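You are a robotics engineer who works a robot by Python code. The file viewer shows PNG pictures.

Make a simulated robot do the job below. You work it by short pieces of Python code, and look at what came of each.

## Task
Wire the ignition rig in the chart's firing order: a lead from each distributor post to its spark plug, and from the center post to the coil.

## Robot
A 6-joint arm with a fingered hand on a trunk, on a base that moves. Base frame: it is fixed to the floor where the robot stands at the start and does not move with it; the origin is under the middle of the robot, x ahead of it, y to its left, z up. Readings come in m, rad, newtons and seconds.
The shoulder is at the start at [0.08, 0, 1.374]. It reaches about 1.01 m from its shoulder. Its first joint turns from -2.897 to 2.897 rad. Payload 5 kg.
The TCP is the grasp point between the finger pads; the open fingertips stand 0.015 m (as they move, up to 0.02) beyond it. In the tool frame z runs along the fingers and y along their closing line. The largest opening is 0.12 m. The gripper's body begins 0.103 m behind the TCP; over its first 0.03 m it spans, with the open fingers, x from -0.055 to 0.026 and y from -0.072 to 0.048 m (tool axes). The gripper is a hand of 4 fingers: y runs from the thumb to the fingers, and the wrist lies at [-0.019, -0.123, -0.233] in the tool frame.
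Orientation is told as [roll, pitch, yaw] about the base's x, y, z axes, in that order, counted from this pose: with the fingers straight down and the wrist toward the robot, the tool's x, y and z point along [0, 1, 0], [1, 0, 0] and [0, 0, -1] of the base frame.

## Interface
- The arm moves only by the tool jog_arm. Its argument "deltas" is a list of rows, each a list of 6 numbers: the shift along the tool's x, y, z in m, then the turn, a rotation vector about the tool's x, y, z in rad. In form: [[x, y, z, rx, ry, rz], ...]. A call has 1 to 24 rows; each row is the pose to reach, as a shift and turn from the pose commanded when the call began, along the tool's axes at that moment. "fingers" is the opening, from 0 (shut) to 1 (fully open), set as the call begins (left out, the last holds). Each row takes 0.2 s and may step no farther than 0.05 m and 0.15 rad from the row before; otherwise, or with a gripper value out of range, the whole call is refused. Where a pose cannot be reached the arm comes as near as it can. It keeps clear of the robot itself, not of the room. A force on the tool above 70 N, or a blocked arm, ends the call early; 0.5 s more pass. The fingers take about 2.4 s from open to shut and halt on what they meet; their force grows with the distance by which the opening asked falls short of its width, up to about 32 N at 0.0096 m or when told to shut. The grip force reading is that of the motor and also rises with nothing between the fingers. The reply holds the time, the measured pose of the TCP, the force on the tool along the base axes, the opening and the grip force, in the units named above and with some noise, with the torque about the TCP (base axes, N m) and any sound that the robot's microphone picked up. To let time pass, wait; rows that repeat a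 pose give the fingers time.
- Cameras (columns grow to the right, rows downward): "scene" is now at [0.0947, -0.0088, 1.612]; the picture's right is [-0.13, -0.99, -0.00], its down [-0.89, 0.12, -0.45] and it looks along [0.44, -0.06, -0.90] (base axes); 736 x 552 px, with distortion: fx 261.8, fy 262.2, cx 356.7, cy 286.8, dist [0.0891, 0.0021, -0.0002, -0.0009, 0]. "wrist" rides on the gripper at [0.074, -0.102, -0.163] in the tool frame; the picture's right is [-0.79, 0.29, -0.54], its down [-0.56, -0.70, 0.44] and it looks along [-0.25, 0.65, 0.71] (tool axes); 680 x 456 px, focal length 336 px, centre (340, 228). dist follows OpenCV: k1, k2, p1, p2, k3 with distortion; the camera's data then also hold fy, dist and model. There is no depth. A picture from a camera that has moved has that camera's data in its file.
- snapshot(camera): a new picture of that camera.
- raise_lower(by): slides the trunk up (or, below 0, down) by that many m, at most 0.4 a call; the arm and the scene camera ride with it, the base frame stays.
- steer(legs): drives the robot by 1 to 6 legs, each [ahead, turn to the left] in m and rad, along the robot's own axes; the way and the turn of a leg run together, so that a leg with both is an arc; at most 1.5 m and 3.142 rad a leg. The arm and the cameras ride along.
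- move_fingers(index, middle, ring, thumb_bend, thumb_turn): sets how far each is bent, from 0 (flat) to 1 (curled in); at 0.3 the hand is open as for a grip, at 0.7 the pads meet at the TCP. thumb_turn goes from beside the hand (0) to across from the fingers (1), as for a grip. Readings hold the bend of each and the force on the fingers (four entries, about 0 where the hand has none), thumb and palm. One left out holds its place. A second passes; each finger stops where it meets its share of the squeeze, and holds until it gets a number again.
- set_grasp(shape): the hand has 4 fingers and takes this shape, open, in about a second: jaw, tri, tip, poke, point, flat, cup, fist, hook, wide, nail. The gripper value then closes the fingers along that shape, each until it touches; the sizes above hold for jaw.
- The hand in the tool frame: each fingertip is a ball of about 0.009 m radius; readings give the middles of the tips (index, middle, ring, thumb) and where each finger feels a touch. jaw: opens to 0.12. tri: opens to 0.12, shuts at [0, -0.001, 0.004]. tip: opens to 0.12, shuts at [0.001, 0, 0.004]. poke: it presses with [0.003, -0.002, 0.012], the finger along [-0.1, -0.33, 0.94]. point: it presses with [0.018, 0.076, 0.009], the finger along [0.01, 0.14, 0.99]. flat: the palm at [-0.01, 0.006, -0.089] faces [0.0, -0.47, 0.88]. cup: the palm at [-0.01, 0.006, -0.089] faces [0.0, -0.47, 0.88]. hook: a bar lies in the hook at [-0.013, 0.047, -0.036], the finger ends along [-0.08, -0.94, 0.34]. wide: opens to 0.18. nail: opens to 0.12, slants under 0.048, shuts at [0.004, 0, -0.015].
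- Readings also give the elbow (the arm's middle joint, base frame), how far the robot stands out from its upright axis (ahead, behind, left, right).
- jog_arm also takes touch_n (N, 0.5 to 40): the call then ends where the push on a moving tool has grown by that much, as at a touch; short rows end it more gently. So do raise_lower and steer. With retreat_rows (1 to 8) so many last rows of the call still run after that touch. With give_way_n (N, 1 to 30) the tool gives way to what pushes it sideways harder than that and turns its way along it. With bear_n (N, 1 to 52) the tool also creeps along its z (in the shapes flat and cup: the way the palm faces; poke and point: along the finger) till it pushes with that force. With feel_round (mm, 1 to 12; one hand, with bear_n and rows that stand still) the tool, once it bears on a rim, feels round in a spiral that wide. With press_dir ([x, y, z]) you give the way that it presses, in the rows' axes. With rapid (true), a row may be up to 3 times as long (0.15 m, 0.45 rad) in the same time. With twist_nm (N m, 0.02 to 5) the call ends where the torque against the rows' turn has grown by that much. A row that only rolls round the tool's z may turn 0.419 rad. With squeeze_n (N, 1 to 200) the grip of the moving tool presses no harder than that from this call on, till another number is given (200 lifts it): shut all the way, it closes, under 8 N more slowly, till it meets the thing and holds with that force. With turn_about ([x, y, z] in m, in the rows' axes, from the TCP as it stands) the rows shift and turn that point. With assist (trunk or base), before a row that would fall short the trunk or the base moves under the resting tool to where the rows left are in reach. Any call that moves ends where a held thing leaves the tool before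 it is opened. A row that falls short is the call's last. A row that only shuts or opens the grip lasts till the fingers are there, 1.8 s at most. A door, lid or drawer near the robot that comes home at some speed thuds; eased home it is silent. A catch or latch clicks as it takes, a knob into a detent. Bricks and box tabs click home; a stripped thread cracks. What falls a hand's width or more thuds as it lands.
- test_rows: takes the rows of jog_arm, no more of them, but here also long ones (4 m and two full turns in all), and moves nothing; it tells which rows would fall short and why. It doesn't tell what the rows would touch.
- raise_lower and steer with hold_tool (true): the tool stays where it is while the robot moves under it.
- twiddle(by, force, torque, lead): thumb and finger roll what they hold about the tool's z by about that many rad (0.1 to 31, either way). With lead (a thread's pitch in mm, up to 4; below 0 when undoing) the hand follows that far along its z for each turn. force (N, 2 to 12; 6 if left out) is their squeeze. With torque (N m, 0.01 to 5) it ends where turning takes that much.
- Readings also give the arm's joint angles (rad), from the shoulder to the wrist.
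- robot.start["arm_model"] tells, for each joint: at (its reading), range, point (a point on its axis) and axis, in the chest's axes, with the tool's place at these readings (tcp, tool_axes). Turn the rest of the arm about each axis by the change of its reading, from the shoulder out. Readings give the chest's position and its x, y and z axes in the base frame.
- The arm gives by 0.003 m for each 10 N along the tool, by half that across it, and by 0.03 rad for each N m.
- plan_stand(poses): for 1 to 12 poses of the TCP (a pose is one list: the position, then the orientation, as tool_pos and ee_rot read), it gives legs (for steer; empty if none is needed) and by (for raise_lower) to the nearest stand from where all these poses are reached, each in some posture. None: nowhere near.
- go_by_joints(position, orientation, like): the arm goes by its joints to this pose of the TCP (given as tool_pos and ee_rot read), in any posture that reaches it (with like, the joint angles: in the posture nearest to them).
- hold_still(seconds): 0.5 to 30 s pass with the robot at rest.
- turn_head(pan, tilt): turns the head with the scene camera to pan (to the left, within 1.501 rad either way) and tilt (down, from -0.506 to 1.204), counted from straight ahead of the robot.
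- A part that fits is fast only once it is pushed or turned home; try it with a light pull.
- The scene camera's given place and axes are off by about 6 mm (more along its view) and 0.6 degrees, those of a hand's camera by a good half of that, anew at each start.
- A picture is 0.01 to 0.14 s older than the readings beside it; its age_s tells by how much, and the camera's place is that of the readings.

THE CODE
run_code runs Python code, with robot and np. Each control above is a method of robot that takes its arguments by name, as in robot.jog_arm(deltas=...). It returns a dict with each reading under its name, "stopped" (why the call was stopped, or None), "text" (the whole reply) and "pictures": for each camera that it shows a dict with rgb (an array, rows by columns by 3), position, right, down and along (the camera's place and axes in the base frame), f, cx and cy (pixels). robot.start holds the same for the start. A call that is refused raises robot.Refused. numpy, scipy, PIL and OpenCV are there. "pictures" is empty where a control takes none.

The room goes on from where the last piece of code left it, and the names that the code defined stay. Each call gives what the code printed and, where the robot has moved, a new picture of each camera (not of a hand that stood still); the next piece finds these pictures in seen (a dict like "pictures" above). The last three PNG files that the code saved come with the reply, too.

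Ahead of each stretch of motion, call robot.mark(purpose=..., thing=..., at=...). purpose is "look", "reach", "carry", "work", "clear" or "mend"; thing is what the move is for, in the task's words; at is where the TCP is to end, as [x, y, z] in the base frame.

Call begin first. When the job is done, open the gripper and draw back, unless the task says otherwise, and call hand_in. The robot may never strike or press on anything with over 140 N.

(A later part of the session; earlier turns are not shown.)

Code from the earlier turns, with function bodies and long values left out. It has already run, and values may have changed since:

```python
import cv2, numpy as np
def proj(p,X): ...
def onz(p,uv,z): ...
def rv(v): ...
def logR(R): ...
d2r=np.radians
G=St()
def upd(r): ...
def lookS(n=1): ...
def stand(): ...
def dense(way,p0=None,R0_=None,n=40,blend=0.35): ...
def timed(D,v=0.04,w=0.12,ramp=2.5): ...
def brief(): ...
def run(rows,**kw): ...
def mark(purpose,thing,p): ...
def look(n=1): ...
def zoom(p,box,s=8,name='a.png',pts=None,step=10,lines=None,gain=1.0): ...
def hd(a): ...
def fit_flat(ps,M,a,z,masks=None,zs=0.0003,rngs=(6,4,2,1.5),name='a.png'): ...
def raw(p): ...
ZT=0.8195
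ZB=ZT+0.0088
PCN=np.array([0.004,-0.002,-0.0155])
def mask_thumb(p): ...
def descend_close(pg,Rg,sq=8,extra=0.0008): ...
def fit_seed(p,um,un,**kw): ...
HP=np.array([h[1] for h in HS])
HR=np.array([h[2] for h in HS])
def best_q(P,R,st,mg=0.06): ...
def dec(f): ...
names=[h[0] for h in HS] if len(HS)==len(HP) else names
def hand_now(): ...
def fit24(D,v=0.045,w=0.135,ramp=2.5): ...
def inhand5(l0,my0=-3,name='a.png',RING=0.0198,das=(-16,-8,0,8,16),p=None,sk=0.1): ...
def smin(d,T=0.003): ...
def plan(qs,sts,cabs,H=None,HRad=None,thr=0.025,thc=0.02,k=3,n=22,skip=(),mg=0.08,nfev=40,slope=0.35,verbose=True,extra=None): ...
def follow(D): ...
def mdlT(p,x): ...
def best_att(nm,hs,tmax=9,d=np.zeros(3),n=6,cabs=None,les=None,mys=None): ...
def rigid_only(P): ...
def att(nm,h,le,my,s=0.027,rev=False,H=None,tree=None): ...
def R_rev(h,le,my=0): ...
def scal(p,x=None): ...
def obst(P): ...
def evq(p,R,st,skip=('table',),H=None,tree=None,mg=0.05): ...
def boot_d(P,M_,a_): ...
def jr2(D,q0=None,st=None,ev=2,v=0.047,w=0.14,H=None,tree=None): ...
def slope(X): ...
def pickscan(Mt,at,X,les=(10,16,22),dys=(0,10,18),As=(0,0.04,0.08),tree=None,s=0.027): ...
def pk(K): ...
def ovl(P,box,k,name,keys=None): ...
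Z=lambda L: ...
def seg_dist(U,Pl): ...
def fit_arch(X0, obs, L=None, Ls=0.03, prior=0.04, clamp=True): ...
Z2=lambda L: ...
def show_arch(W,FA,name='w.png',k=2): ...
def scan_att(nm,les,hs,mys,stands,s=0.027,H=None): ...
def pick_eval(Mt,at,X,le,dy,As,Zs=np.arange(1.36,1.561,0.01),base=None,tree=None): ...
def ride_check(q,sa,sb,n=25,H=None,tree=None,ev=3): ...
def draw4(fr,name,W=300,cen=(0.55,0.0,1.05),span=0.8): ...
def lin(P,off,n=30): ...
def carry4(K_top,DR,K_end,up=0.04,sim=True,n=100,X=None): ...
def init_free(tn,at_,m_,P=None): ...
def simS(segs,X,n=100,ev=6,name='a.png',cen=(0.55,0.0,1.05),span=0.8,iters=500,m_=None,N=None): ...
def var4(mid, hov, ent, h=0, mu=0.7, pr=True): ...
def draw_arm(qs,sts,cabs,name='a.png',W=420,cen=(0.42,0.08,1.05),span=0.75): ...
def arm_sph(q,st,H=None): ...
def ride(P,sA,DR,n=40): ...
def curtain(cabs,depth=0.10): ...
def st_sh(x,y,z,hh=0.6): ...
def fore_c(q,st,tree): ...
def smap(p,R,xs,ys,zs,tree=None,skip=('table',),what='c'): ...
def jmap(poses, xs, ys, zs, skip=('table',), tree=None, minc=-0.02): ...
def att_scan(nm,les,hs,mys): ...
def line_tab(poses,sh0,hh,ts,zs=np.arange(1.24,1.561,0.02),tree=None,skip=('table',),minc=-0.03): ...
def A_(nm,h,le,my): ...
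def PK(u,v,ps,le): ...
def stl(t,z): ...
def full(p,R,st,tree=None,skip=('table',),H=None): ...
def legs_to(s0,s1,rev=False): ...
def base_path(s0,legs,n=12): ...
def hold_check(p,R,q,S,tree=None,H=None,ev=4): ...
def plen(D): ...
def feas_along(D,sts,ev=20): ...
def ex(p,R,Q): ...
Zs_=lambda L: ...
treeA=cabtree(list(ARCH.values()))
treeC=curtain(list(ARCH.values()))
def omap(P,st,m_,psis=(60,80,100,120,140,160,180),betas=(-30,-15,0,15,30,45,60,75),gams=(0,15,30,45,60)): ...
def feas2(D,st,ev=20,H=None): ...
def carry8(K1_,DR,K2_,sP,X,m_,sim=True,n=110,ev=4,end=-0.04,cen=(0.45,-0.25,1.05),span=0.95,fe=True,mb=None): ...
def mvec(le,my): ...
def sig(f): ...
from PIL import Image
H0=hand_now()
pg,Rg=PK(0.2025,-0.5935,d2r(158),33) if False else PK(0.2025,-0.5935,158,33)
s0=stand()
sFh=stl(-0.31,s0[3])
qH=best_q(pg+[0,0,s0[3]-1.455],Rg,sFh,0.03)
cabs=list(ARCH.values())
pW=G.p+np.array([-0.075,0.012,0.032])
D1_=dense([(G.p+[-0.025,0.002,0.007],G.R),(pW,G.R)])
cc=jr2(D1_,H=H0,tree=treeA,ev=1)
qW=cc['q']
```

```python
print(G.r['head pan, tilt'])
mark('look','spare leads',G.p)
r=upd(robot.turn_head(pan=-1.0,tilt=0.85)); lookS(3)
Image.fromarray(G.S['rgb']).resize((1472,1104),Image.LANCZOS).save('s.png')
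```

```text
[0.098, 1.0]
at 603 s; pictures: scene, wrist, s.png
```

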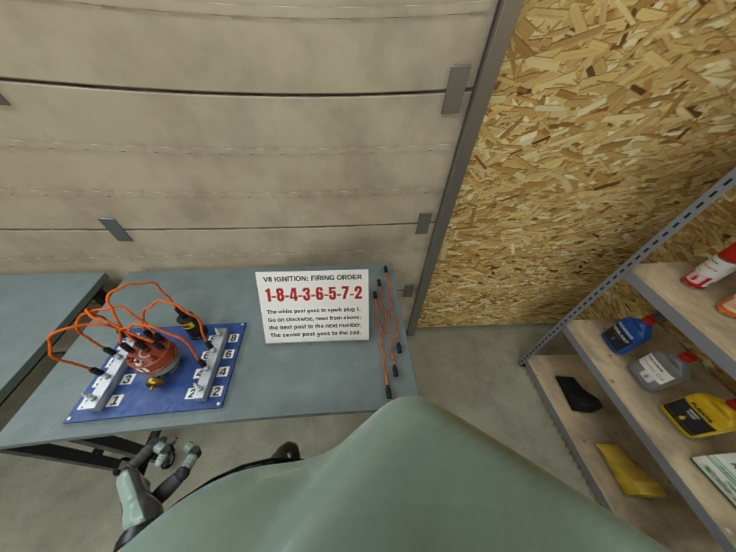

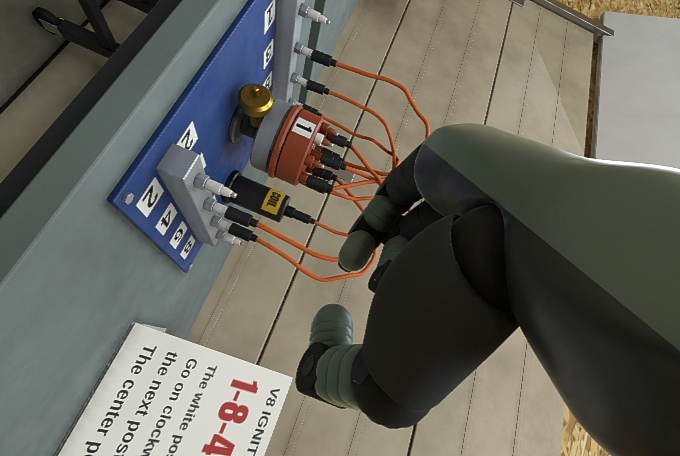

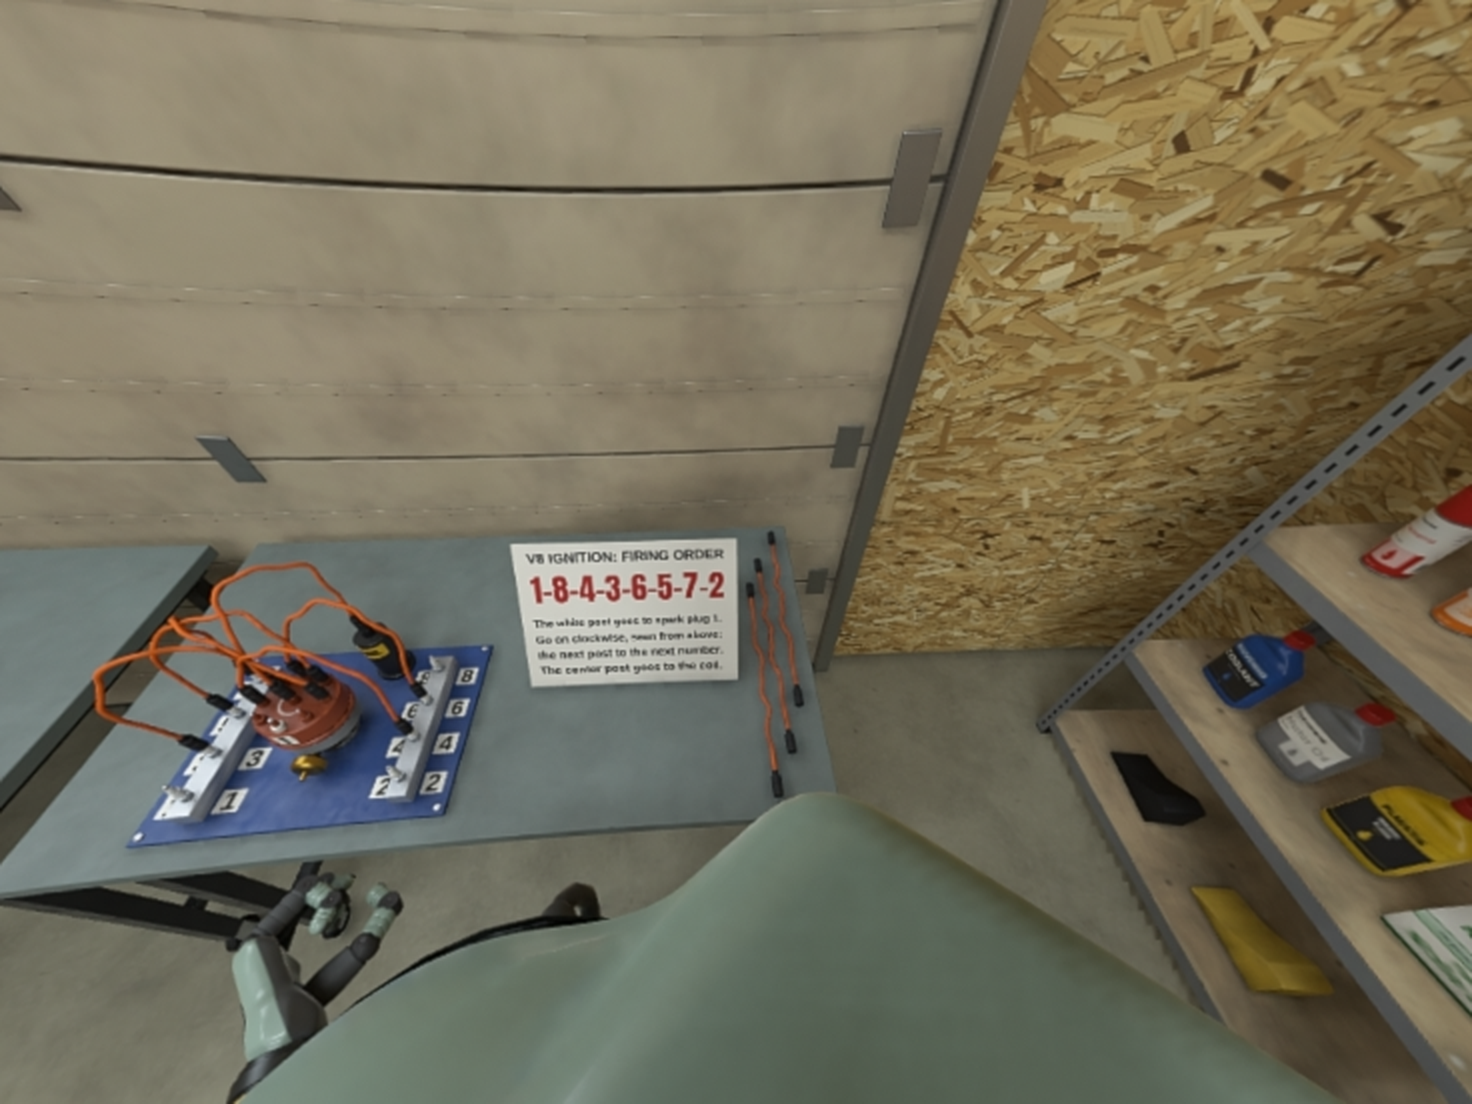

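```python
print('shelf foot',onz(G.S,(521,364),0.0), onz(G.S,(600,510),0.1))
for nm,uv in [('L7 mouth',(389,398.3)),('L7 neck',(388,386)),('L8 mouth',(396,376.5)),('L8 neck',(394.3,365)),('L9 mouth',(399.8,353)),('L9 neck',(398.3,343)),('L7 far',(374.7,291.5)),('L8 far',(379,279)),('L9 far',(385.5,266)),]:
    print(nm,onz(G.S,uv,ZT+0.009))
for nm,uv in [('chart bl',(265.5,343)),('chart br',(369,340))]: print(nm,onz(G.S,uv,ZT+0.003))
for nm,uv in [('board fl',(64,423)),('board fr',(222,407.5)),('board br',(246.5,323))]: print(nm,onz(G.S,uv,ZB))
zoom(G.S,(350,250,430,410),s=6,name='a.png')
print(dec(draw_arm)[:700])
```

```text
shelf foot [ 0.6657 -1.6602  0.    ] [-0.0653 -1.5935  0.1   ]
L7 mouth [ 0.1881 -0.6     0.8285]
L7 neck [ 0.2298 -0.6021  0.8285]
L8 mouth [ 0.2628 -0.6362  0.8285]
L8 neck [ 0.3069 -0.6366  0.8285]
L9 mouth [ 0.355  -0.6656  0.8285]
L9 neck [ 0.3987 -0.6666  0.8285]
L7 far [ 0.6762 -0.5972  0.8285]
L8 far [ 0.7564 -0.6263  0.8285]
L9 far [ 0.8468 -0.6697  0.8285]
chart bl [ 0.431  -0.129   0.8225]
chart br [ 0.4212 -0.5494  0.8225]
board fl [0.196  0.4164 0.8283]
board fr [ 0.1944 -0.0352  0.8283]
board br [ 0.5287 -0.0342  0.8283]
(qs,sts,cabs,name,W,cen,span) sh=Image.new('RGB',[(W*len(qs)),(W*3)],(240, 240, 240)); D=ImageDraw.Draw(sh); k=(W/span); L232:; a=next(((1, 1), (-1, 1), (-1, -1), (1, -1), (1, 1)))#0; b=#1; yield [0,(a*0.211),(b*0.151)]; goto 232; L268:; cs_=(np.array([(0.4925, -0.334, 0.9595)])+(np.array([])@CHR2.T)); L366:; j=next(enumerate(zip(qs,sts)))#0; q=#1#0; st=#1; S=arm_sph(q,st); L428:; row=next(enumerate((((0, -1, 0), (-1, 0, 0)), ((0, -1, 0), (0, 0, -1)), ((1, 0, 0), (0, 0, -1)))))#0; a=#1#0; b=#1; im=Image.new('RGB',[W,W],(240, 240, 240)); D=ImageDraw.Draw(im); f=fn{(P) return [((W/2)+(np.dot((P[:3]-np.array(cen)),a)*k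)),((W/2)+(np.dot((P[:3]-np.array(cen)),b)*k))]}; L580:; s=next(env_spheres()
at 603 s; pictures: a.png
```

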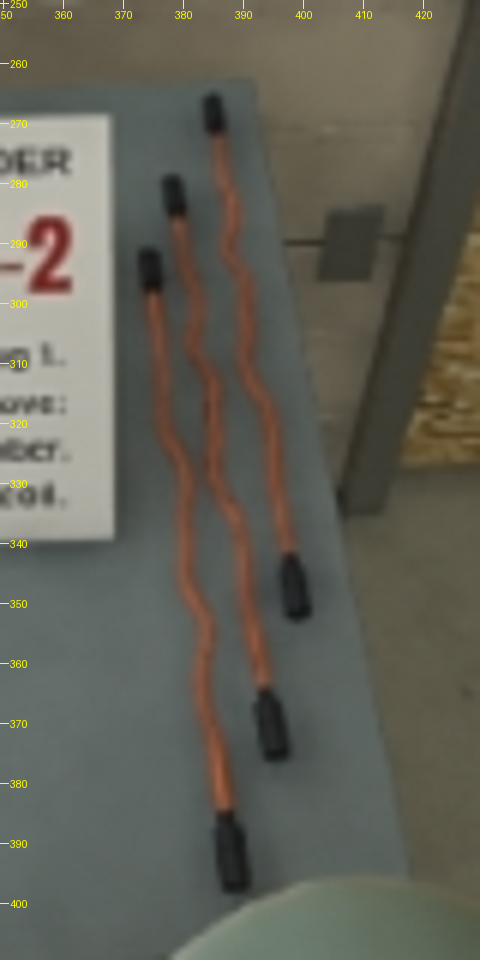

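```python
print(dec(scan_att)[:900]); print(dec(att)[:900]); print(dec(A_)[:500]); print(dec(mvec))
scan_att('P8',(20,26,32,38,44),(10,20,30,40,50,60),(-14,),[stl(-0.14,1.47)],s=0.0295)
```

```text
(nm,les,hs,mys,stands,s,H) L6:; le=next(les); L18:; h=next(hs); best=None; L32:; my=next(mys); if NOT_NONE H goto 74; goto 76; L74:; L76:; p=None(nm)#0; R=#1; b=#2; cb=#3; sc=((min(b[0],0.01)+(0.3*min(cb[0],0.01)))-(0.0001*abs((my+4)))); if NONE best goto 228; if TRUE (sc>best[0]) goto 228; goto 32; L228:; best=[sc,my,b,cb,p,R]; goto 32; L242:; _=best#0; my=#1; b=#2; cb=#3; p=#4; R=#5; o=[]; L268:; st=next(stands); x=mg_(p,R,st); if FALSE (x>=0) goto 368; goto 370; L368:; L370:; None(('%2d'%min(99,(100*x)))); goto 268; L384:; print(le,h,my,('rigid %.1f %s %s'%[(b[0]*1000.0),b[1],b[2]]),('cab %.1f %s'%[(cb[0]*1000.0),cb[1]]),' '.join(o)); goto 18; L516:; goto 6; L526:; return None
(nm,h,le,my,s,rev,H,tree) if NOT_NONE H goto 22; goto 24; L22:; L24:; H=H; R=Rins(h,le,my); if FALSE rev goto 154; R=(rv((hd(d2r(h))*0))@R_rev(h,le,my)); L154:; p=((POST[nm]+[0,0,(s-0.021)])-(R@PCN)); P=(p+(H@R.T)); o=rigid_only(P); b=min(fn{(.0) L12:; k=next(.0)#0; v=#1; if TRUE (k!=nm) goto 38; goto 12; L38:; yield [float((v-HR).min()),k,names[(v-HR).argmin()]]; [float((v-HR).min()),k,names[(v-HR).argmin()]]; goto 12; L172:; return None}(o.items())); if TRUE tree goto 362; L362:; dc=((treeA.query(P)[0]-HR)-0.0035); return [p,R,b,[float(dc.min()),names[dc.argmin()]]]
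(nm,h,le,my) return att(nm,h,le,my,s=0.027,rev=False,H=HP,tree=treeA)[:2]
(le,my) return np.array([(np.cos(d2r(le))*np.cos(d2r(my))),np.sin(d2r(my)),(np.sin(d2r(le))*np.cos(d2r(my)))])
20 10 -14 rigid -2.6 P6 palm cab -16.3 palm 20
20 20 -14 rigid -3.2 P6 palm cab -16.9 palm 19
20 30 -14 rigid -6.2 P6 idx cab -11.0 mid 16
20 40 -14 rigid -7.1 P6 idx cab -12.2 idx 11
20 50 -14 rigid -5.7 P6 idx cab -5.1 idx  4
20 60 -14 rigid -10.7 chart flange cab 0.9 idx  -
26 10 -14 rigid 4.1 P6 palm cab -17.4 palm 26
26 20 -14 rigid 3.6 P6 palm cab -14.8 palm 30
26 30 -14 rigid -0.2 P6 idx cab -10.2 idx 36
26 40 -14 rigid -1.2 P6 idx cab -12.5 idx 29
26 50 -14 rigid -1.7 P6 idx cab -4.7 idx 20
26 60 -14 rigid -4.2 chart flange cab 1.4 idx  8
32 10 -14 rigid 11.3 P6 palm cab -13.1 palm 27
32 20 -14 rigid 10.5 P6 idx cab -18.9 palm 31
32 30 -14 rigid 6.1 P6 idx cab -10.5 palm 38
32 40 -14 rigid 4.4 P6 idx cab -10.4 idx 46
32 50 -14 rigid 2.9 P6 idx cab -4.1 idx 35
32 60 -14 rigid 1.0 chart flange cab 1.8 idx 23
38 10 -14 rigid 18.4 P6 palm cab -18.4 palm 29
38 20 -14 rigid 17.1 P6 idx cab -18.0 palm 33
38 30 -14 rigid 12.5 P6 idx cab -14.6 palm 39
38 40 -14 rigid 10.1 P6 idx cab -13.3 idx 48
38 50 -14 rigid 7.9 P6 idx cab -5.4 idx 49
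38 60 -14 rigid 5.1 chart flange cab 1.3 idx 36
44 10 -14 rigid 25.5 P6 palm cab -21.8 palm 32
44 20 -14 rigid 24.0 P6 idx cab -13.1 palm 36
44 30 -14 rigid 19.1 P6 idx cab -14.5 palm 42
44 40 -14 rigid 15.9 P6 idx cab -11.0 idx 50
44 50 -14 rigid 13.1 P6 idx cab -5.7 idx 59
44 60 -14 rigid 8.2 chart flange cab 1.4 idx 49
at 603 s; pictures: none, as the robot has not moved
```

```python
s1=stand()
def stz(z): return (s1[0],s1[1],s1[2],z)
for le in (33,36,39):
  for ps in (152,158,164):
    pg_,Rg_=PK(0.2125,-0.598,ps,le)
    o=[]
    for zt in (1.41,1.425,1.44,1.455,1.47):
        a=best_q(pg_,Rg_,stz(zt),-0.3); b=best_q(pg_+[0,0,0.012],Rg_,stz(zt),-0.3)
        o.append('-' .ljust(18) if a is None or b is None else '%.2f %.2f/%.2f'%(a[2],a[4],b[4]))
    print(le,ps,' | '.join(o))
```

```text
33 152 0.93 -2.02/-2.06 | 0.86 -1.98/-2.02 | 0.78 -1.93/-1.97 | 0.69 -1.87/-1.92 | 0.56 -1.80/-1.86
33 158 0.87 -2.05/-2.08 | 0.79 -2.00/-2.04 | 0.70 -1.94/-1.98 | 0.59 -1.87/-1.93 | 0.43 -1.78/-1.86
33 164 0.81 -2.06/-2.10 | 0.73 -2.01/-2.05 | 0.63 -1.94/-2.00 | 0.49 -1.86/-1.93 | -                 
36 152 0.84 -2.02/-2.06 | 0.76 -1.97/-2.01 | 0.66 -1.91/-1.96 | 0.53 -1.84/-1.90 | -                 
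36 158 0.77 -2.04/-2.08 | 0.68 -1.98/-2.03 | 0.56 -1.91/-1.97 | 0.37 -1.81/-1.89 | -                 
36 164 0.70 -2.05/-2.09 | 0.60 -1.98/-2.04 | 0.44 -1.89/-1.97 | -                  | -                 
39 152 0.73 -2.01/-2.05 | 0.63 -1.95/-2.00 | 0.49 -1.88/-1.94 | -                  | -                 
39 158 0.65 -2.02/-2.07 | 0.52 -1.95/-2.01 | -                  | -                  | -                 
39 164 0.56 -2.02/-2.07 | 0.39 -1.92/-2.00 | -                  | -                  | -
at 603 s; pictures: none, as the robot has not moved
```

```python
pg,Rg=PK(0.2125,-0.598,155,35)
ZP=1.452
ph=pg+[0,0,0.016+s1[3]-ZP]
qH=best_q(ph,Rg,s1,0.0); print(qH, best_q(pg,Rg,stz(ZP),0.0))
out=plan([[G.q,qH]],[s1],cabs,H=H0,thr=0.07,thc=0.04,k=3,mg=0.08,skip=(),verbose=0)
D=follow(out[0][0]); rows=fit24(D); print(len(rows))
cc=jr2(D,H=H0,tree=treeC,ev=2,v=0.045,w=0.135)
```

```text
[ 1.5721  0.613   0.6873  0.5578 -1.939  -1.51  ] [ 1.5721  0.6531  0.5608  0.5422 -1.8653 -1.5578]
19
rows 19 clear (0.147, 'palm', 'chart', 15) joint margin 0.06 max step 0.23 end q [ 1.57  0.61  0.69  0.56 -1.94 -1.51]
0 [ 0.044 -0.048  1.027] [-0.64 -0.13  1.79 -1.33 -1.28  0.05] r 220 idx c 257 idx
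2 [ 0.074 -0.068  1.02 ] [-0.49 -0.14  1.9  -1.09 -1.27 -0.08] r 196 idx c 231 idx
4 [ 0.114 -0.106  1.008] [-0.25 -0.14  2.01 -0.75 -1.28 -0.28] r 179 idx c 206 idx
6 [ 0.152 -0.159  0.992] [ 0.06 -0.14  2.07 -0.39 -1.32 -0.5 ] r 181 idx c 200 ring
8 [ 0.185 -0.227  0.973] [ 0.43 -0.1   2.05 -0.02 -1.42 -0.74] r 210 idx c 228 idx
10 [ 0.209 -0.308  0.95 ] [ 0.79 -0.02  1.93  0.29 -1.57 -0.96] r 201 ring c 293 idx
12 [ 0.221 -0.392  0.929] [ 1.09  0.1   1.69  0.48 -1.74 -1.14] r 172 ring c 375 idx
14 [ 0.225 -0.479  0.915] [ 1.33  0.27  1.36  0.57 -1.87 -1.29] r 154 palm c 464 idx
16 [ 0.219 -0.565  0.913] [ 1.51  0.5   0.92  0.58 -1.94 -1.44] r 147 palm c 554 idx
18 [ 0.212 -0.598  0.918] [ 1.57  0.61  0.69  0.56 -1.94 -1.51] r 161 palm c 590 idx
min: rigid 147 cable 200
at 603 s; pictures: none, as the robot has not moved
```

```python
mark('reach','seventh lead',pg)
r=run(rows,fingers=0.27)
look(2)
Image.fromarray(G.W['rgb']).resize((1020,684)).save('w.png')
print(G.q, G.p-ph, stand())
print(dec(fit_flat)[:1200]); print(dec(fit_seed)[:800])
```

```text
t 607.1 p [ 0.2074 -0.5941  0.904 ] F [-0.5 -0.9 -0.3] w 0.0326 grip 0.0 stop None {}
[ 1.573  0.613  0.689  0.56  -1.943 -1.508] [ 0.0025 -0.0004 -0.0002] (np.float64(-0.2276959364238842), np.float64(-0.49331017680162503), np.float64(0.9512321837860158), np.float64(1.5236))
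(ps,M,a,z,masks,zs,rngs,name) f=fn{(p,x) return boot_outline(p,np.array([x[0],x[1],x[3]]),hd(x[2]))}; x=fit_outline(ps,f,[M[0],M[1],a,z],[0.01,0.01,0.3,zs],masks,rngs)#0; sd=#1; dat=#2; q=#3; print('boot',x,('deg %.1f'%np.degrees(x[2])),'sd',sd,q); if FALSE name goto 524; U=f(ps[0],x)[0]; c=U.mean(0); zoom(ps[0],[(c[0]-50),(c[1]-40),(c[0]+50),(c[1]+40)],7,name,pts=U[dat[0][2]],lines=[proj(ps[0],np.array([[x[0],x[1],x[3]],(np.array([x[0],x[1],x[3]])-(0.07*hd(x[2])))]))],gain=1.5); L524:; return [np.array([x[0],x[1],x[3]]),x[2]]
(p,um,un) Mo=onz(p,um,ZB); Ne=onz(p,un,ZB); return fit_flat(*[[p],Mo,np.arctan2(*(Mo-Ne)[[1,0]],**),ZB],**map('zs',0.0002)+*kw)
at 607 s; pictures: scene, wrist, w.png
```

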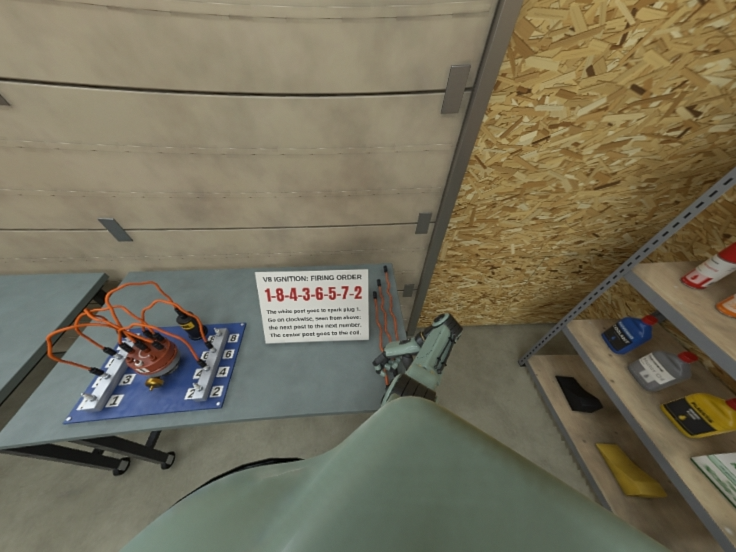

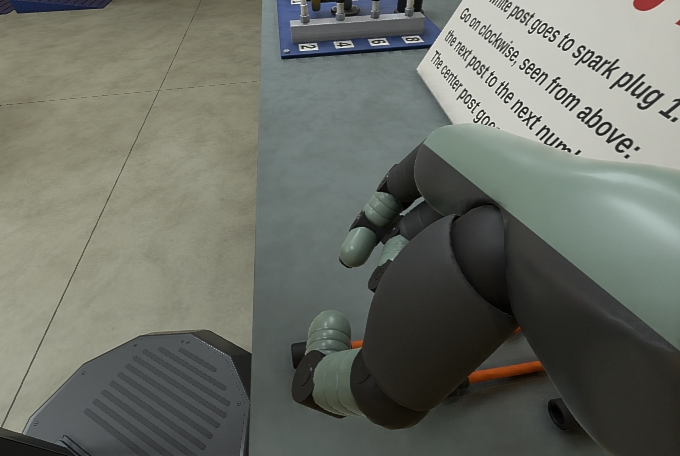

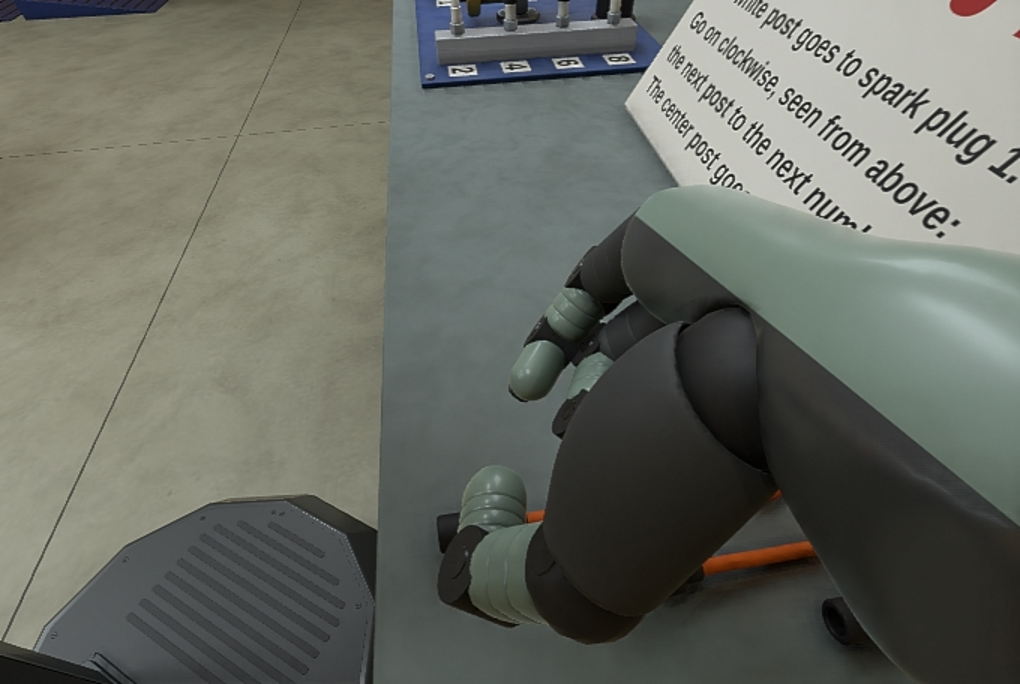

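```python
Mg=np.array([0.185,-0.598,ZB])
zoom(raw(G.W),(270,310,390,390),s=8,name='a.png',gain=1.8,lines=[proj(raw(G.W),np.array([Mg,Mg+[0.045,0,0],Mg+[0.1,0,0]]))])
for uv in [(292,355),(305,354),(353,345),(360,344)]: print(uv,onz(raw(G.W),uv,ZB))
```

```text
(292, 355) [ 0.1775 -0.5934  0.8283]
(305, 354) [ 0.1871 -0.5942  0.8283]
(353, 345) [ 0.2235 -0.5929  0.8283]
(360, 344) [ 0.2289 -0.593   0.8283]
at 607 s; pictures: a.png
```

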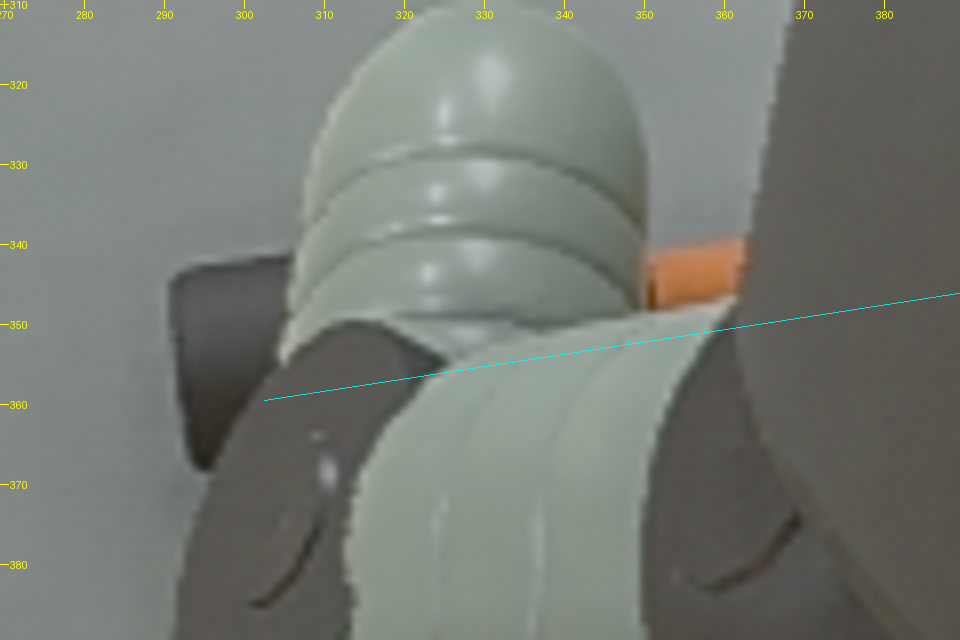

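```python
s1=stand()
pg,Rg=PK(0.2075,-0.5932,156,35)
for zt in (1.455,1.462,1.47):
    print(zt,[ (lambda r: None if r is None else r.round(2)[[2,4]])(best_q(pg+[0,0,dz],Rg,stz(zt),-0.2)) for dz in (0,0.005,0.015)])
print(G.p[2]-pg[2])
```

```text
1.455 [array([ 0.6 , -1.88]), array([ 0.64, -1.91]), array([ 0.72, -1.95])]
1.462 [array([ 0.54, -1.85]), array([ 0.59, -1.87]), array([ 0.67, -1.92])]
1.47 [array([ 0.44, -1.79]), array([ 0.51, -1.83]), array([ 0.6 , -1.88])]
0.08760152329890503
at 607 s; pictures: none, as the robot has not moved
```

```python
mark('reach','seventh lead',pg)
r=upd(robot.raise_lower(by=1.458-s1[3])); brief()
look(2)
M,a=fit_flat([raw(G.W)],np.array([0.178,-0.5935,ZB]),np.pi,ZB,masks=[mask_thumb(G.W)],zs=0.0002,name='a.png')
print(stand(), G.p-pg)
```

```text
t 608.5 p [ 0.2074 -0.5941  0.8381] F [-0.4 -0.2 -0.6] w 0.0326 grip 0.0 stop None {}
boot [ 0.1774 -0.5943  3.153   0.8284] deg 180.7 sd [0.0001 0.0002 0.0058 0.0002] (31, 0.55)
(np.float64(-0.22759605361795204), np.float64(-0.4914880836577163), np.float64(0.9512321837860158), np.float64(1.4577)) [ 0.0073 -0.0055  0.0228]
at 608 s; pictures: scene, wrist, a.png
```

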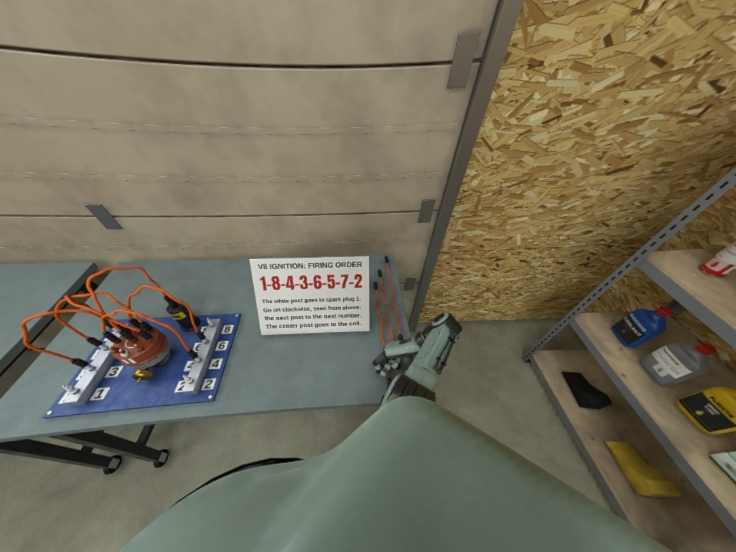

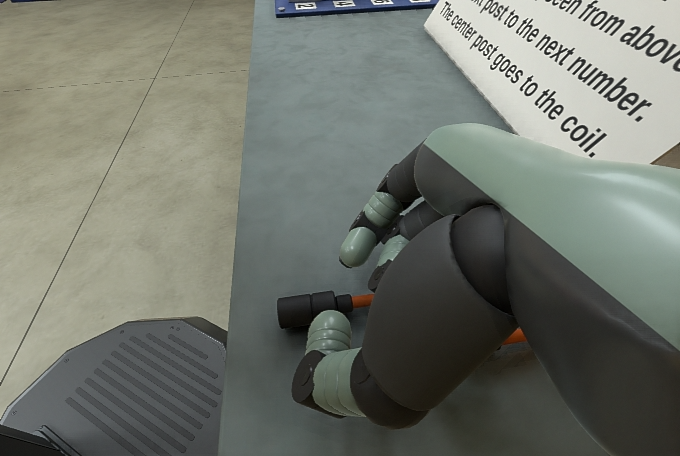

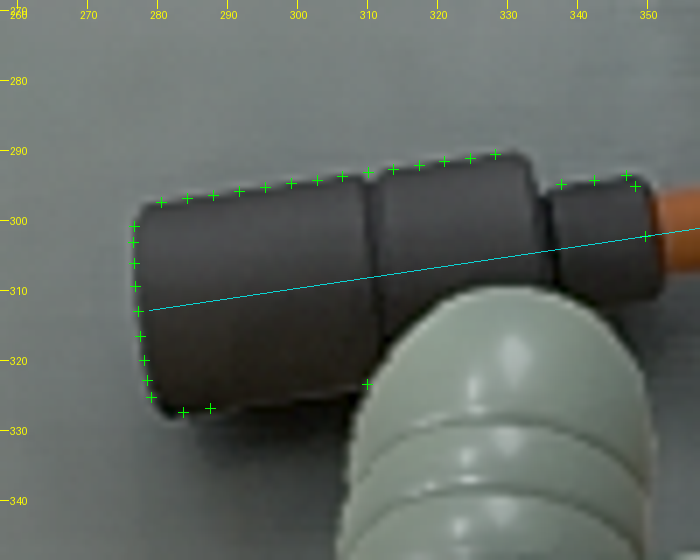

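```python
s_=0.028
pc=M-s_*hd(a)
pg,Rg=PK(pc[0],pc[1],157.5,35)
print(pc,best_q(pg,Rg,stand(),0.0))
mark('reach','seventh lead',pg)
ok=descend_close(pg,Rg,sq=8)
look(2); G.ih[2]=s_
print(inhand5(35,-10))
```

```text
[ 0.2054 -0.594   0.8284] [ 1.5605  0.6445  0.5585  0.5212 -1.8711 -1.5906]
t 610.4 p [ 0.2004 -0.5891  0.8245] F [-0.6 -0.5  0.9] w 0.0326 grip 0.0 stop stopped in row 7: the force on the tool changed by as much as was asked; the commanded pose now lies on the row's line, as far along as the tool got {}
tips over table [0.0187 0.0208] [0.0, 0.1, 0.1, 0.0, 0.0, 0.0]
stopped high
in hand: lean 34.2 m_y -21.3 s 0.0284 off 0.0081 y -0.0000 r 0.0088 ring 0.0198 n 27 12 M [ 0.0206 -0.0119  0.0057] [(-22.5, [34.0, -21.0]), (-22.5, [34.0, -21.0]), (-22.5, [34.0, -21.0]), (-22.4, [34.0, -21.0]), (-22.4, [34.0, -21.0]), (-22.3, [34.0, -21.0])]
(array([ 0.0206, -0.0119,  0.0057]), array([ 0.7709, -0.3628,  0.5236]))
at 610 s; pictures: scene, wrist, a.png
```

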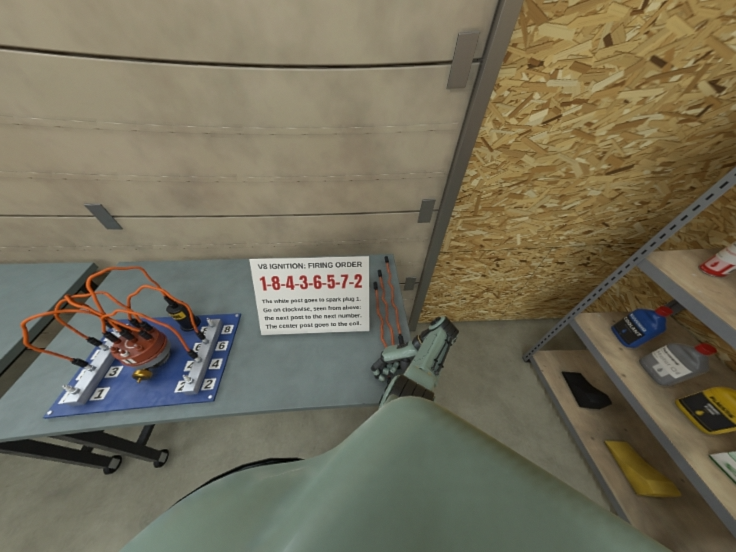

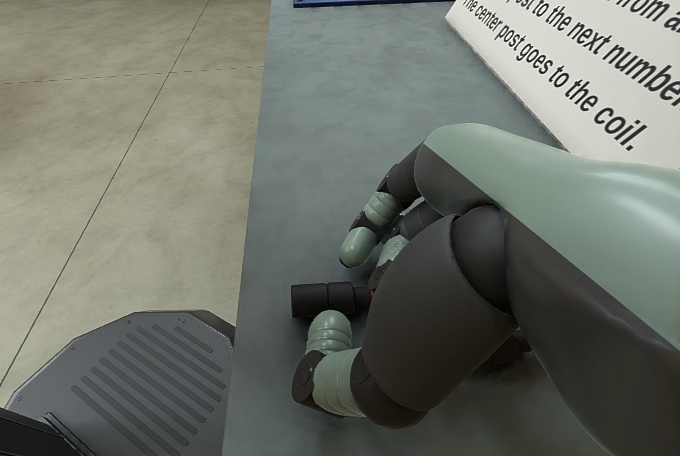

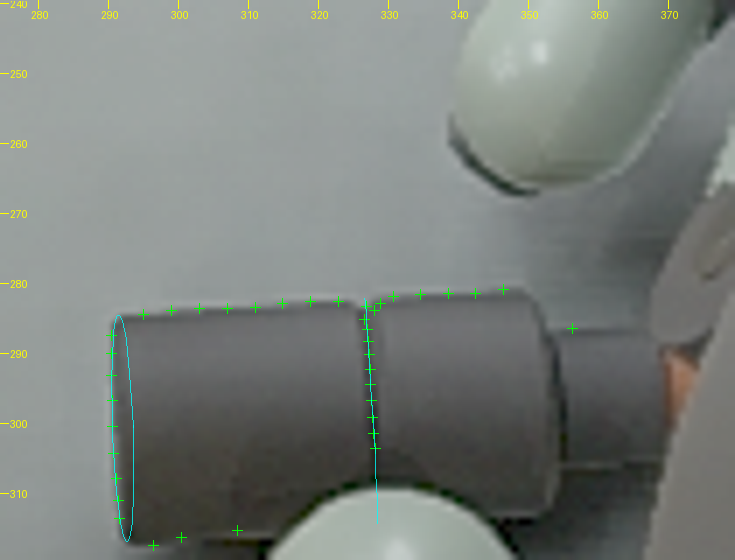

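```python
Hn=hand_now(); Pw=G.p+Hn@G.R.T; zz=Pw[:,2]-HR[:len(Pw)]-ZT
o=np.argsort(zz)[:8]; print([(names[i] if i<len(names) else i, round(zz[i]*1e3,1), Pw[i].round(3)) for i in o])
print('cam',G.W['position'])
r=upd(robot.hold_still(seconds=0.6)); print(G.F, r['ft_torque'], r['finger forces']); print(r['text'][:900])
```

```text
[('idx', np.float64(7.9), array([ 0.215, -0.569,  0.836])), ('thumb', np.float64(8.6), array([ 0.197, -0.617,  0.839])), ('idx', np.float64(11.1), array([ 0.218, -0.566,  0.84 ])), ('ring', np.float64(11.6), array([ 0.262, -0.585,  0.842])), ('thumb', np.float64(11.9), array([ 0.197, -0.623,  0.842])), ('idx', np.float64(14.2), array([ 0.221, -0.562,  0.844])), ('ring', np.float64(14.7), array([ 0.258, -0.599,  0.845])), ('thumb', np.float64(15.2), array([ 0.197, -0.63 ,  0.846]))]
cam [ 0.1912 -0.693   1.002 ]
[-1.1068 -0.3674  2.1   ] [0.04, -0.11, 0.02] [0.0, 0.0, 0.0, 0.0, 0.1, 0.1]
t: 611.0
tool_pos: [0.3241, -0.5313, 0.8246]
ee_rot: [0.606, 0.02, 1.397]
wrist_force: [-1.0, -0.6, 2.1]
mean force: [-0.75, -0.22, 1.72]
ft_torque: [0.04, -0.11, 0.02]
gripper_width: 0.0326
grasp_force: 0.1
shape: nail
bend: [0.71, 0.93, 0.95, 0.48, 1.0]
finger forces: [0.0, 0.0, 0.0, 0.0, 0.1, 0.1]
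fingertips: [[0.0033, 0.0247, -0.015], [-0.0118, -0.0043, -0.0564], [-0.0336, -0.0071, -0.0664], [0.0026, -0.0259, -0.0168]]
joint angles: [1.562, 0.604, 0.0, 0.663, 0.534, -1.923, -1.559]
elbow: [0.1601, -0.5521, 1.1447]
trunk travel left (down, up): [-0.737, 0.103]
robot x, y, heading: [-0.1125, -0.5245, 1.172]
stands out: [0.296, 0.296, 0.338, 0.635]
chest position: [-0.1151, -0.5294, 1.4577]
chest axes: [[0.3891, 0.9212, 0.0002], [-0.9212, 0.3891, 0.0], [-0.0001, -0.0001, 1.0]]
head pan, tilt: [-1.0, 0.848]
at 611 s; pictures: scene, wrist
```

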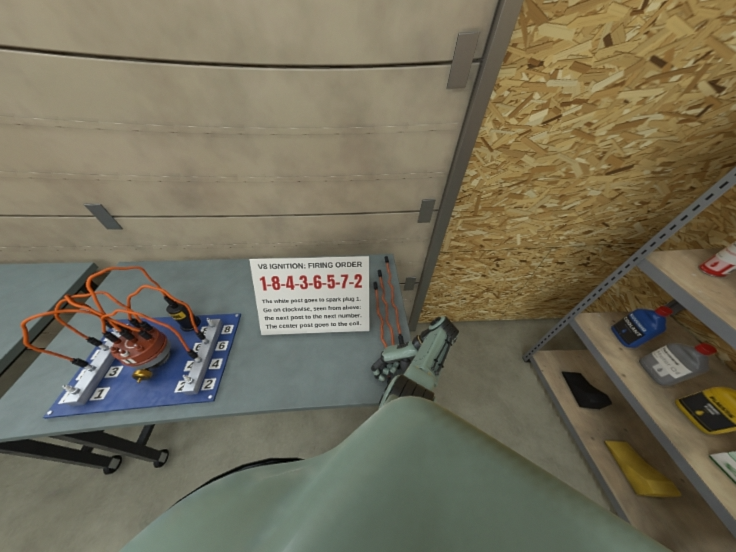

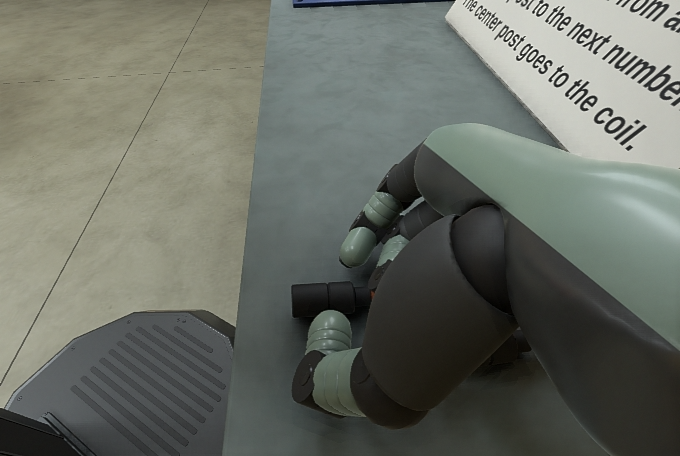

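```python
print(names)
ii=[i for i,n in enumerate(names) if n in('ring','mid')]
for i in ii: print(names[i],Hn[i].round(4),HP[i].round(4),HR[i])
for le in (24,28,31,35):
    o=[]
    for my in (-22,-14,-7,0):
        mm=mvec(le,my); L=PCN+np.array([np.sin(d2r(le))*-1,0,np.cos(d2r(le))])*0.0017-np.outer(np.linspace(0.016,0.09,40),mm)
        o.append('%.1f/%.1f'%tuple(1e3*(np.linalg.norm(L[:,None]-H_[ii][None],axis=2)-HR[ii]-0.0035).min() for H_ in (Hn,HP)))
    print(le,o)
print(dec(hand_now)[:1200])
```

```text
['idx', 'idx', 'idx', 'idx', 'idx', 'idx', 'idx', 'idx', 'idx', 'idx', 'thumb', 'thumb', 'thumb', 'thumb', 'thumb', 'thumb', 'thumb', 'thumb', 'thumb', 'thumb', 'mid', 'mid', 'mid', 'mid', 'mid', 'mid', 'mid', 'ring', 'ring', 'ring', 'ring', 'ring', 'ring', 'ring', 'palm', 'palm', 'palm', 'palm', 'palm', 'palm', 'palm', 'palm', 'flange', 'flange', 'flange', 'flange', 'flange', 'cam', 'cam', 'cam', 'cam', 'cam']
mid [-0.012 -0.003 -0.068] [-0.012 -0.003 -0.068] 0.009
mid [-0.012  -0.0015 -0.0575] [-0.012  -0.0015 -0.0575] 0.00975
mid [-0.012  0.    -0.047] [-0.012  0.    -0.047] 0.0105
mid [-0.012  0.015 -0.045] [-0.012  0.015 -0.045] 0.01075
mid [-0.012  0.03  -0.043] [-0.012  0.03  -0.043] 0.011
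mid [-0.011  0.033 -0.064] [-0.011  0.033 -0.064] 0.0115
mid [-0.01   0.036 -0.085] [-0.01   0.036 -0.085] 0.012
ring [-0.033 -0.005 -0.077] [-0.033 -0.005 -0.077] 0.009
ring [-0.0335 -0.0025 -0.0655] [-0.0335 -0.0025 -0.0655] 0.00975
ring [-0.034  0.    -0.054] [-0.034  0.    -0.054] 0.0105
ring [-0.034  0.014 -0.051] [-0.034  0.014 -0.051] 0.01075
ring [-0.034  0.028 -0.048] [-0.034  0.028 -0.048] 0.011
ring [-0.035  0.031 -0.068] [-0.035  0.031 -0.068] 0.0115
ring [-0.036  0.034 -0.088] [-0.036  0.034 -0.088] 0.012
24 ['4.2/4.2', '4.8/4.8', '6.9/6.9', '7.5/7.5']
28 ['1.3/1.3', '1.3/1.3', '3.8/3.8', '4.0/4.0']
31 ['-1.0/-1.0', '-1.3/-1.3', '1.6/1.6', '1.3/1.3']
35 ['-4.2/-4.2', '-4.8/-4.8', '-1.7/-1.7', '-2.4/-2.4']
() P=HP.copy(); dI=(G.tips[0]-HP[0]); dT=(G.tips[3]-HP[10]); L180:; i=next(range(10)); P[i]=(P[i]+=(dI*max(0,(1-(i/9))))); goto 180; L252:; L278:; i=next(range(10)); P[(10+i)]=(P[(10+i)]+=(dT*max(0,(1-(i/9))))); goto 278; L356:; return P
at 611 s; pictures: none, as the robot has not moved
```

```python
pg,Rg=PK(pc[0],pc[1],159,30)
print(best_q(pg,Rg,stand(),0.0), best_q(pg+[0,0,0.008],Rg,stand(),0.0))
rows=[(pg+[0,0,0.009],G.R@rv(logR(G.R.T@Rg)*0.55)),(pg+[0,0,0.008],Rg)]+[(pg+[0,0,0.008-0.0014*k],Rg) for k in range(1,9)]
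r=run(rows,touch_n=2.0,fingers=0.235)
tw=G.p+G.tips[[0,3]]@G.R.T; print('tips over table',(tw[:,2]-ZT).round(4),r['finger forces'],r['ft_torque'],G.tips)
look(2); print(r['text'][:700])
```

```text
[ 1.5584  0.5545  0.7622  0.5281 -1.9114 -1.6034] [ 1.5584  0.5422  0.8088  0.5345 -1.9409 -1.5849]
t 612.7 p [ 0.2009 -0.5912  0.818 ] F [-0.2 -0.4  2.5] w 0.0286 grip 0.0 stop stopped in row 6: the force on the tool changed by as much as was asked; the commanded pose now lies on the row's line, as far along as the tool got {}
tips over table [0.0133 0.0137] [0.1, 0.1, 0.0, 0.0, 0.0, 0.0] [0.01, -0.11, -0.03] [[ 0.004   0.0243 -0.0154]
 [-0.0112 -0.0045 -0.0554]
 [-0.0338 -0.0073 -0.0665]
 [ 0.0024 -0.0236 -0.0157]]
t: 612.7
tool_pos: [0.325, -0.5331, 0.818]
ee_rot: [0.53, 0.02, 1.422]
wrist_force: [-0.1, -0.4, 2.5]
ft_torque: [0.01, -0.11, -0.03]
gripper_width: 0.0286
grasp_force: 0.0
shape: nail
bend: [0.71, 0.93, 0.95, 0.48, 1.0]
finger forces: [0.1, 0.1, 0.0, 0.0, 0.0, 0.0]
fingertips: [[0.004, 0.0243, -0.0154], [-0.0112, -0.0045, -0.0554], [-0.0338, -0.0073, -0.0665], [0.0024, -0.0236, -0.0157]]
joint angles: [1.56, 0.548, 0.0, 0.784, 0.532, -1.932, -1.592]
elbow: [0.1417, -0.549, 1.1293]
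joints allow a turn about the tool's z of: [2.967, -0.175]
trunk travel left (down, up): [-0.737, 0.103]
robot x, y, heading: [-0.1125, -0.5245, 1.172]
stands out: [0.296, 0.296, 0.338, 0.624]
chest position: [-0.
at 613 s; pictures: scene, wrist
```

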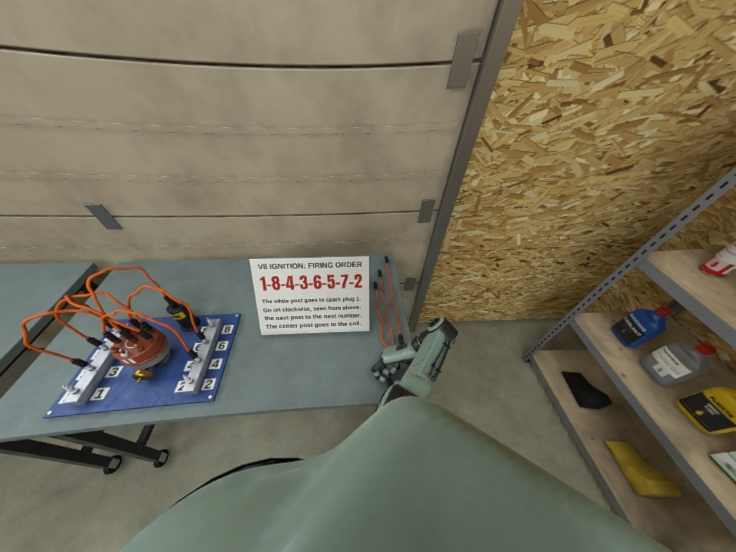

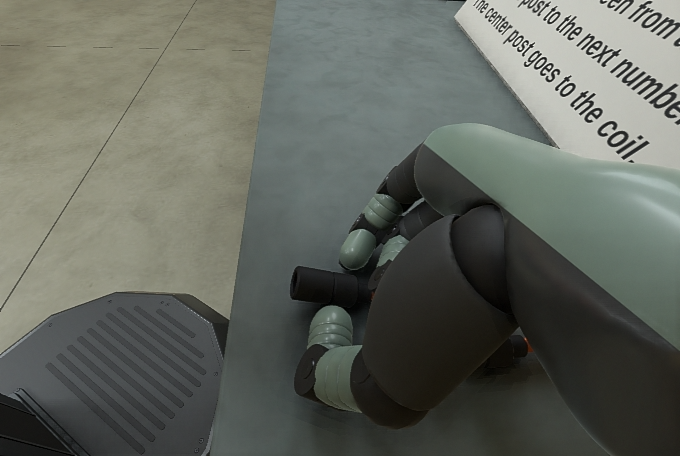

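```python
G.ih[2]=0.028
print(inhand5(18,-22))
Mw=G.p+G.R@G.bM; mw=G.R@G.bm; print('mouth',Mw.round(4),'dir',mw.round(3),'elev %.1f head %.1f'%(np.degrees(np.arcsin(mw[2])),np.degrees(np.arctan2(mw[1],mw[0]))))
zoom(raw(G.W),(270,200,440,360),s=6,name='b.png',gain=2.0)
lookS(3); zoom(G.S,(355,320,425,400),s=12,name='c.png',gain=1.3)
```

```text
in hand: lean 14.8 m_y -17.6 s 0.0273 off 0.0017 y -0.0001 r 0.0089 ring 0.0198 n 28 15 M [ 0.0281 -0.009  -0.0072] [(-23.9, [15.0, -18.0]), (-23.9, [15.0, -18.0]), (-23.9, [15.0, -18.0]), (-23.9, [15.0, -18.0]), (-23.9, [15.0, -18.0]), (-23.9, [15.0, -18.0])]
(array([ 0.0281, -0.009 , -0.0072]), array([ 0.9215, -0.3028,  0.2431]))
mouth [ 0.1808 -0.5921  0.8391] dir [-0.964  0.054  0.262] elev 15.2 head 176.8
at 613 s; pictures: a.png, b.png, c.png
```

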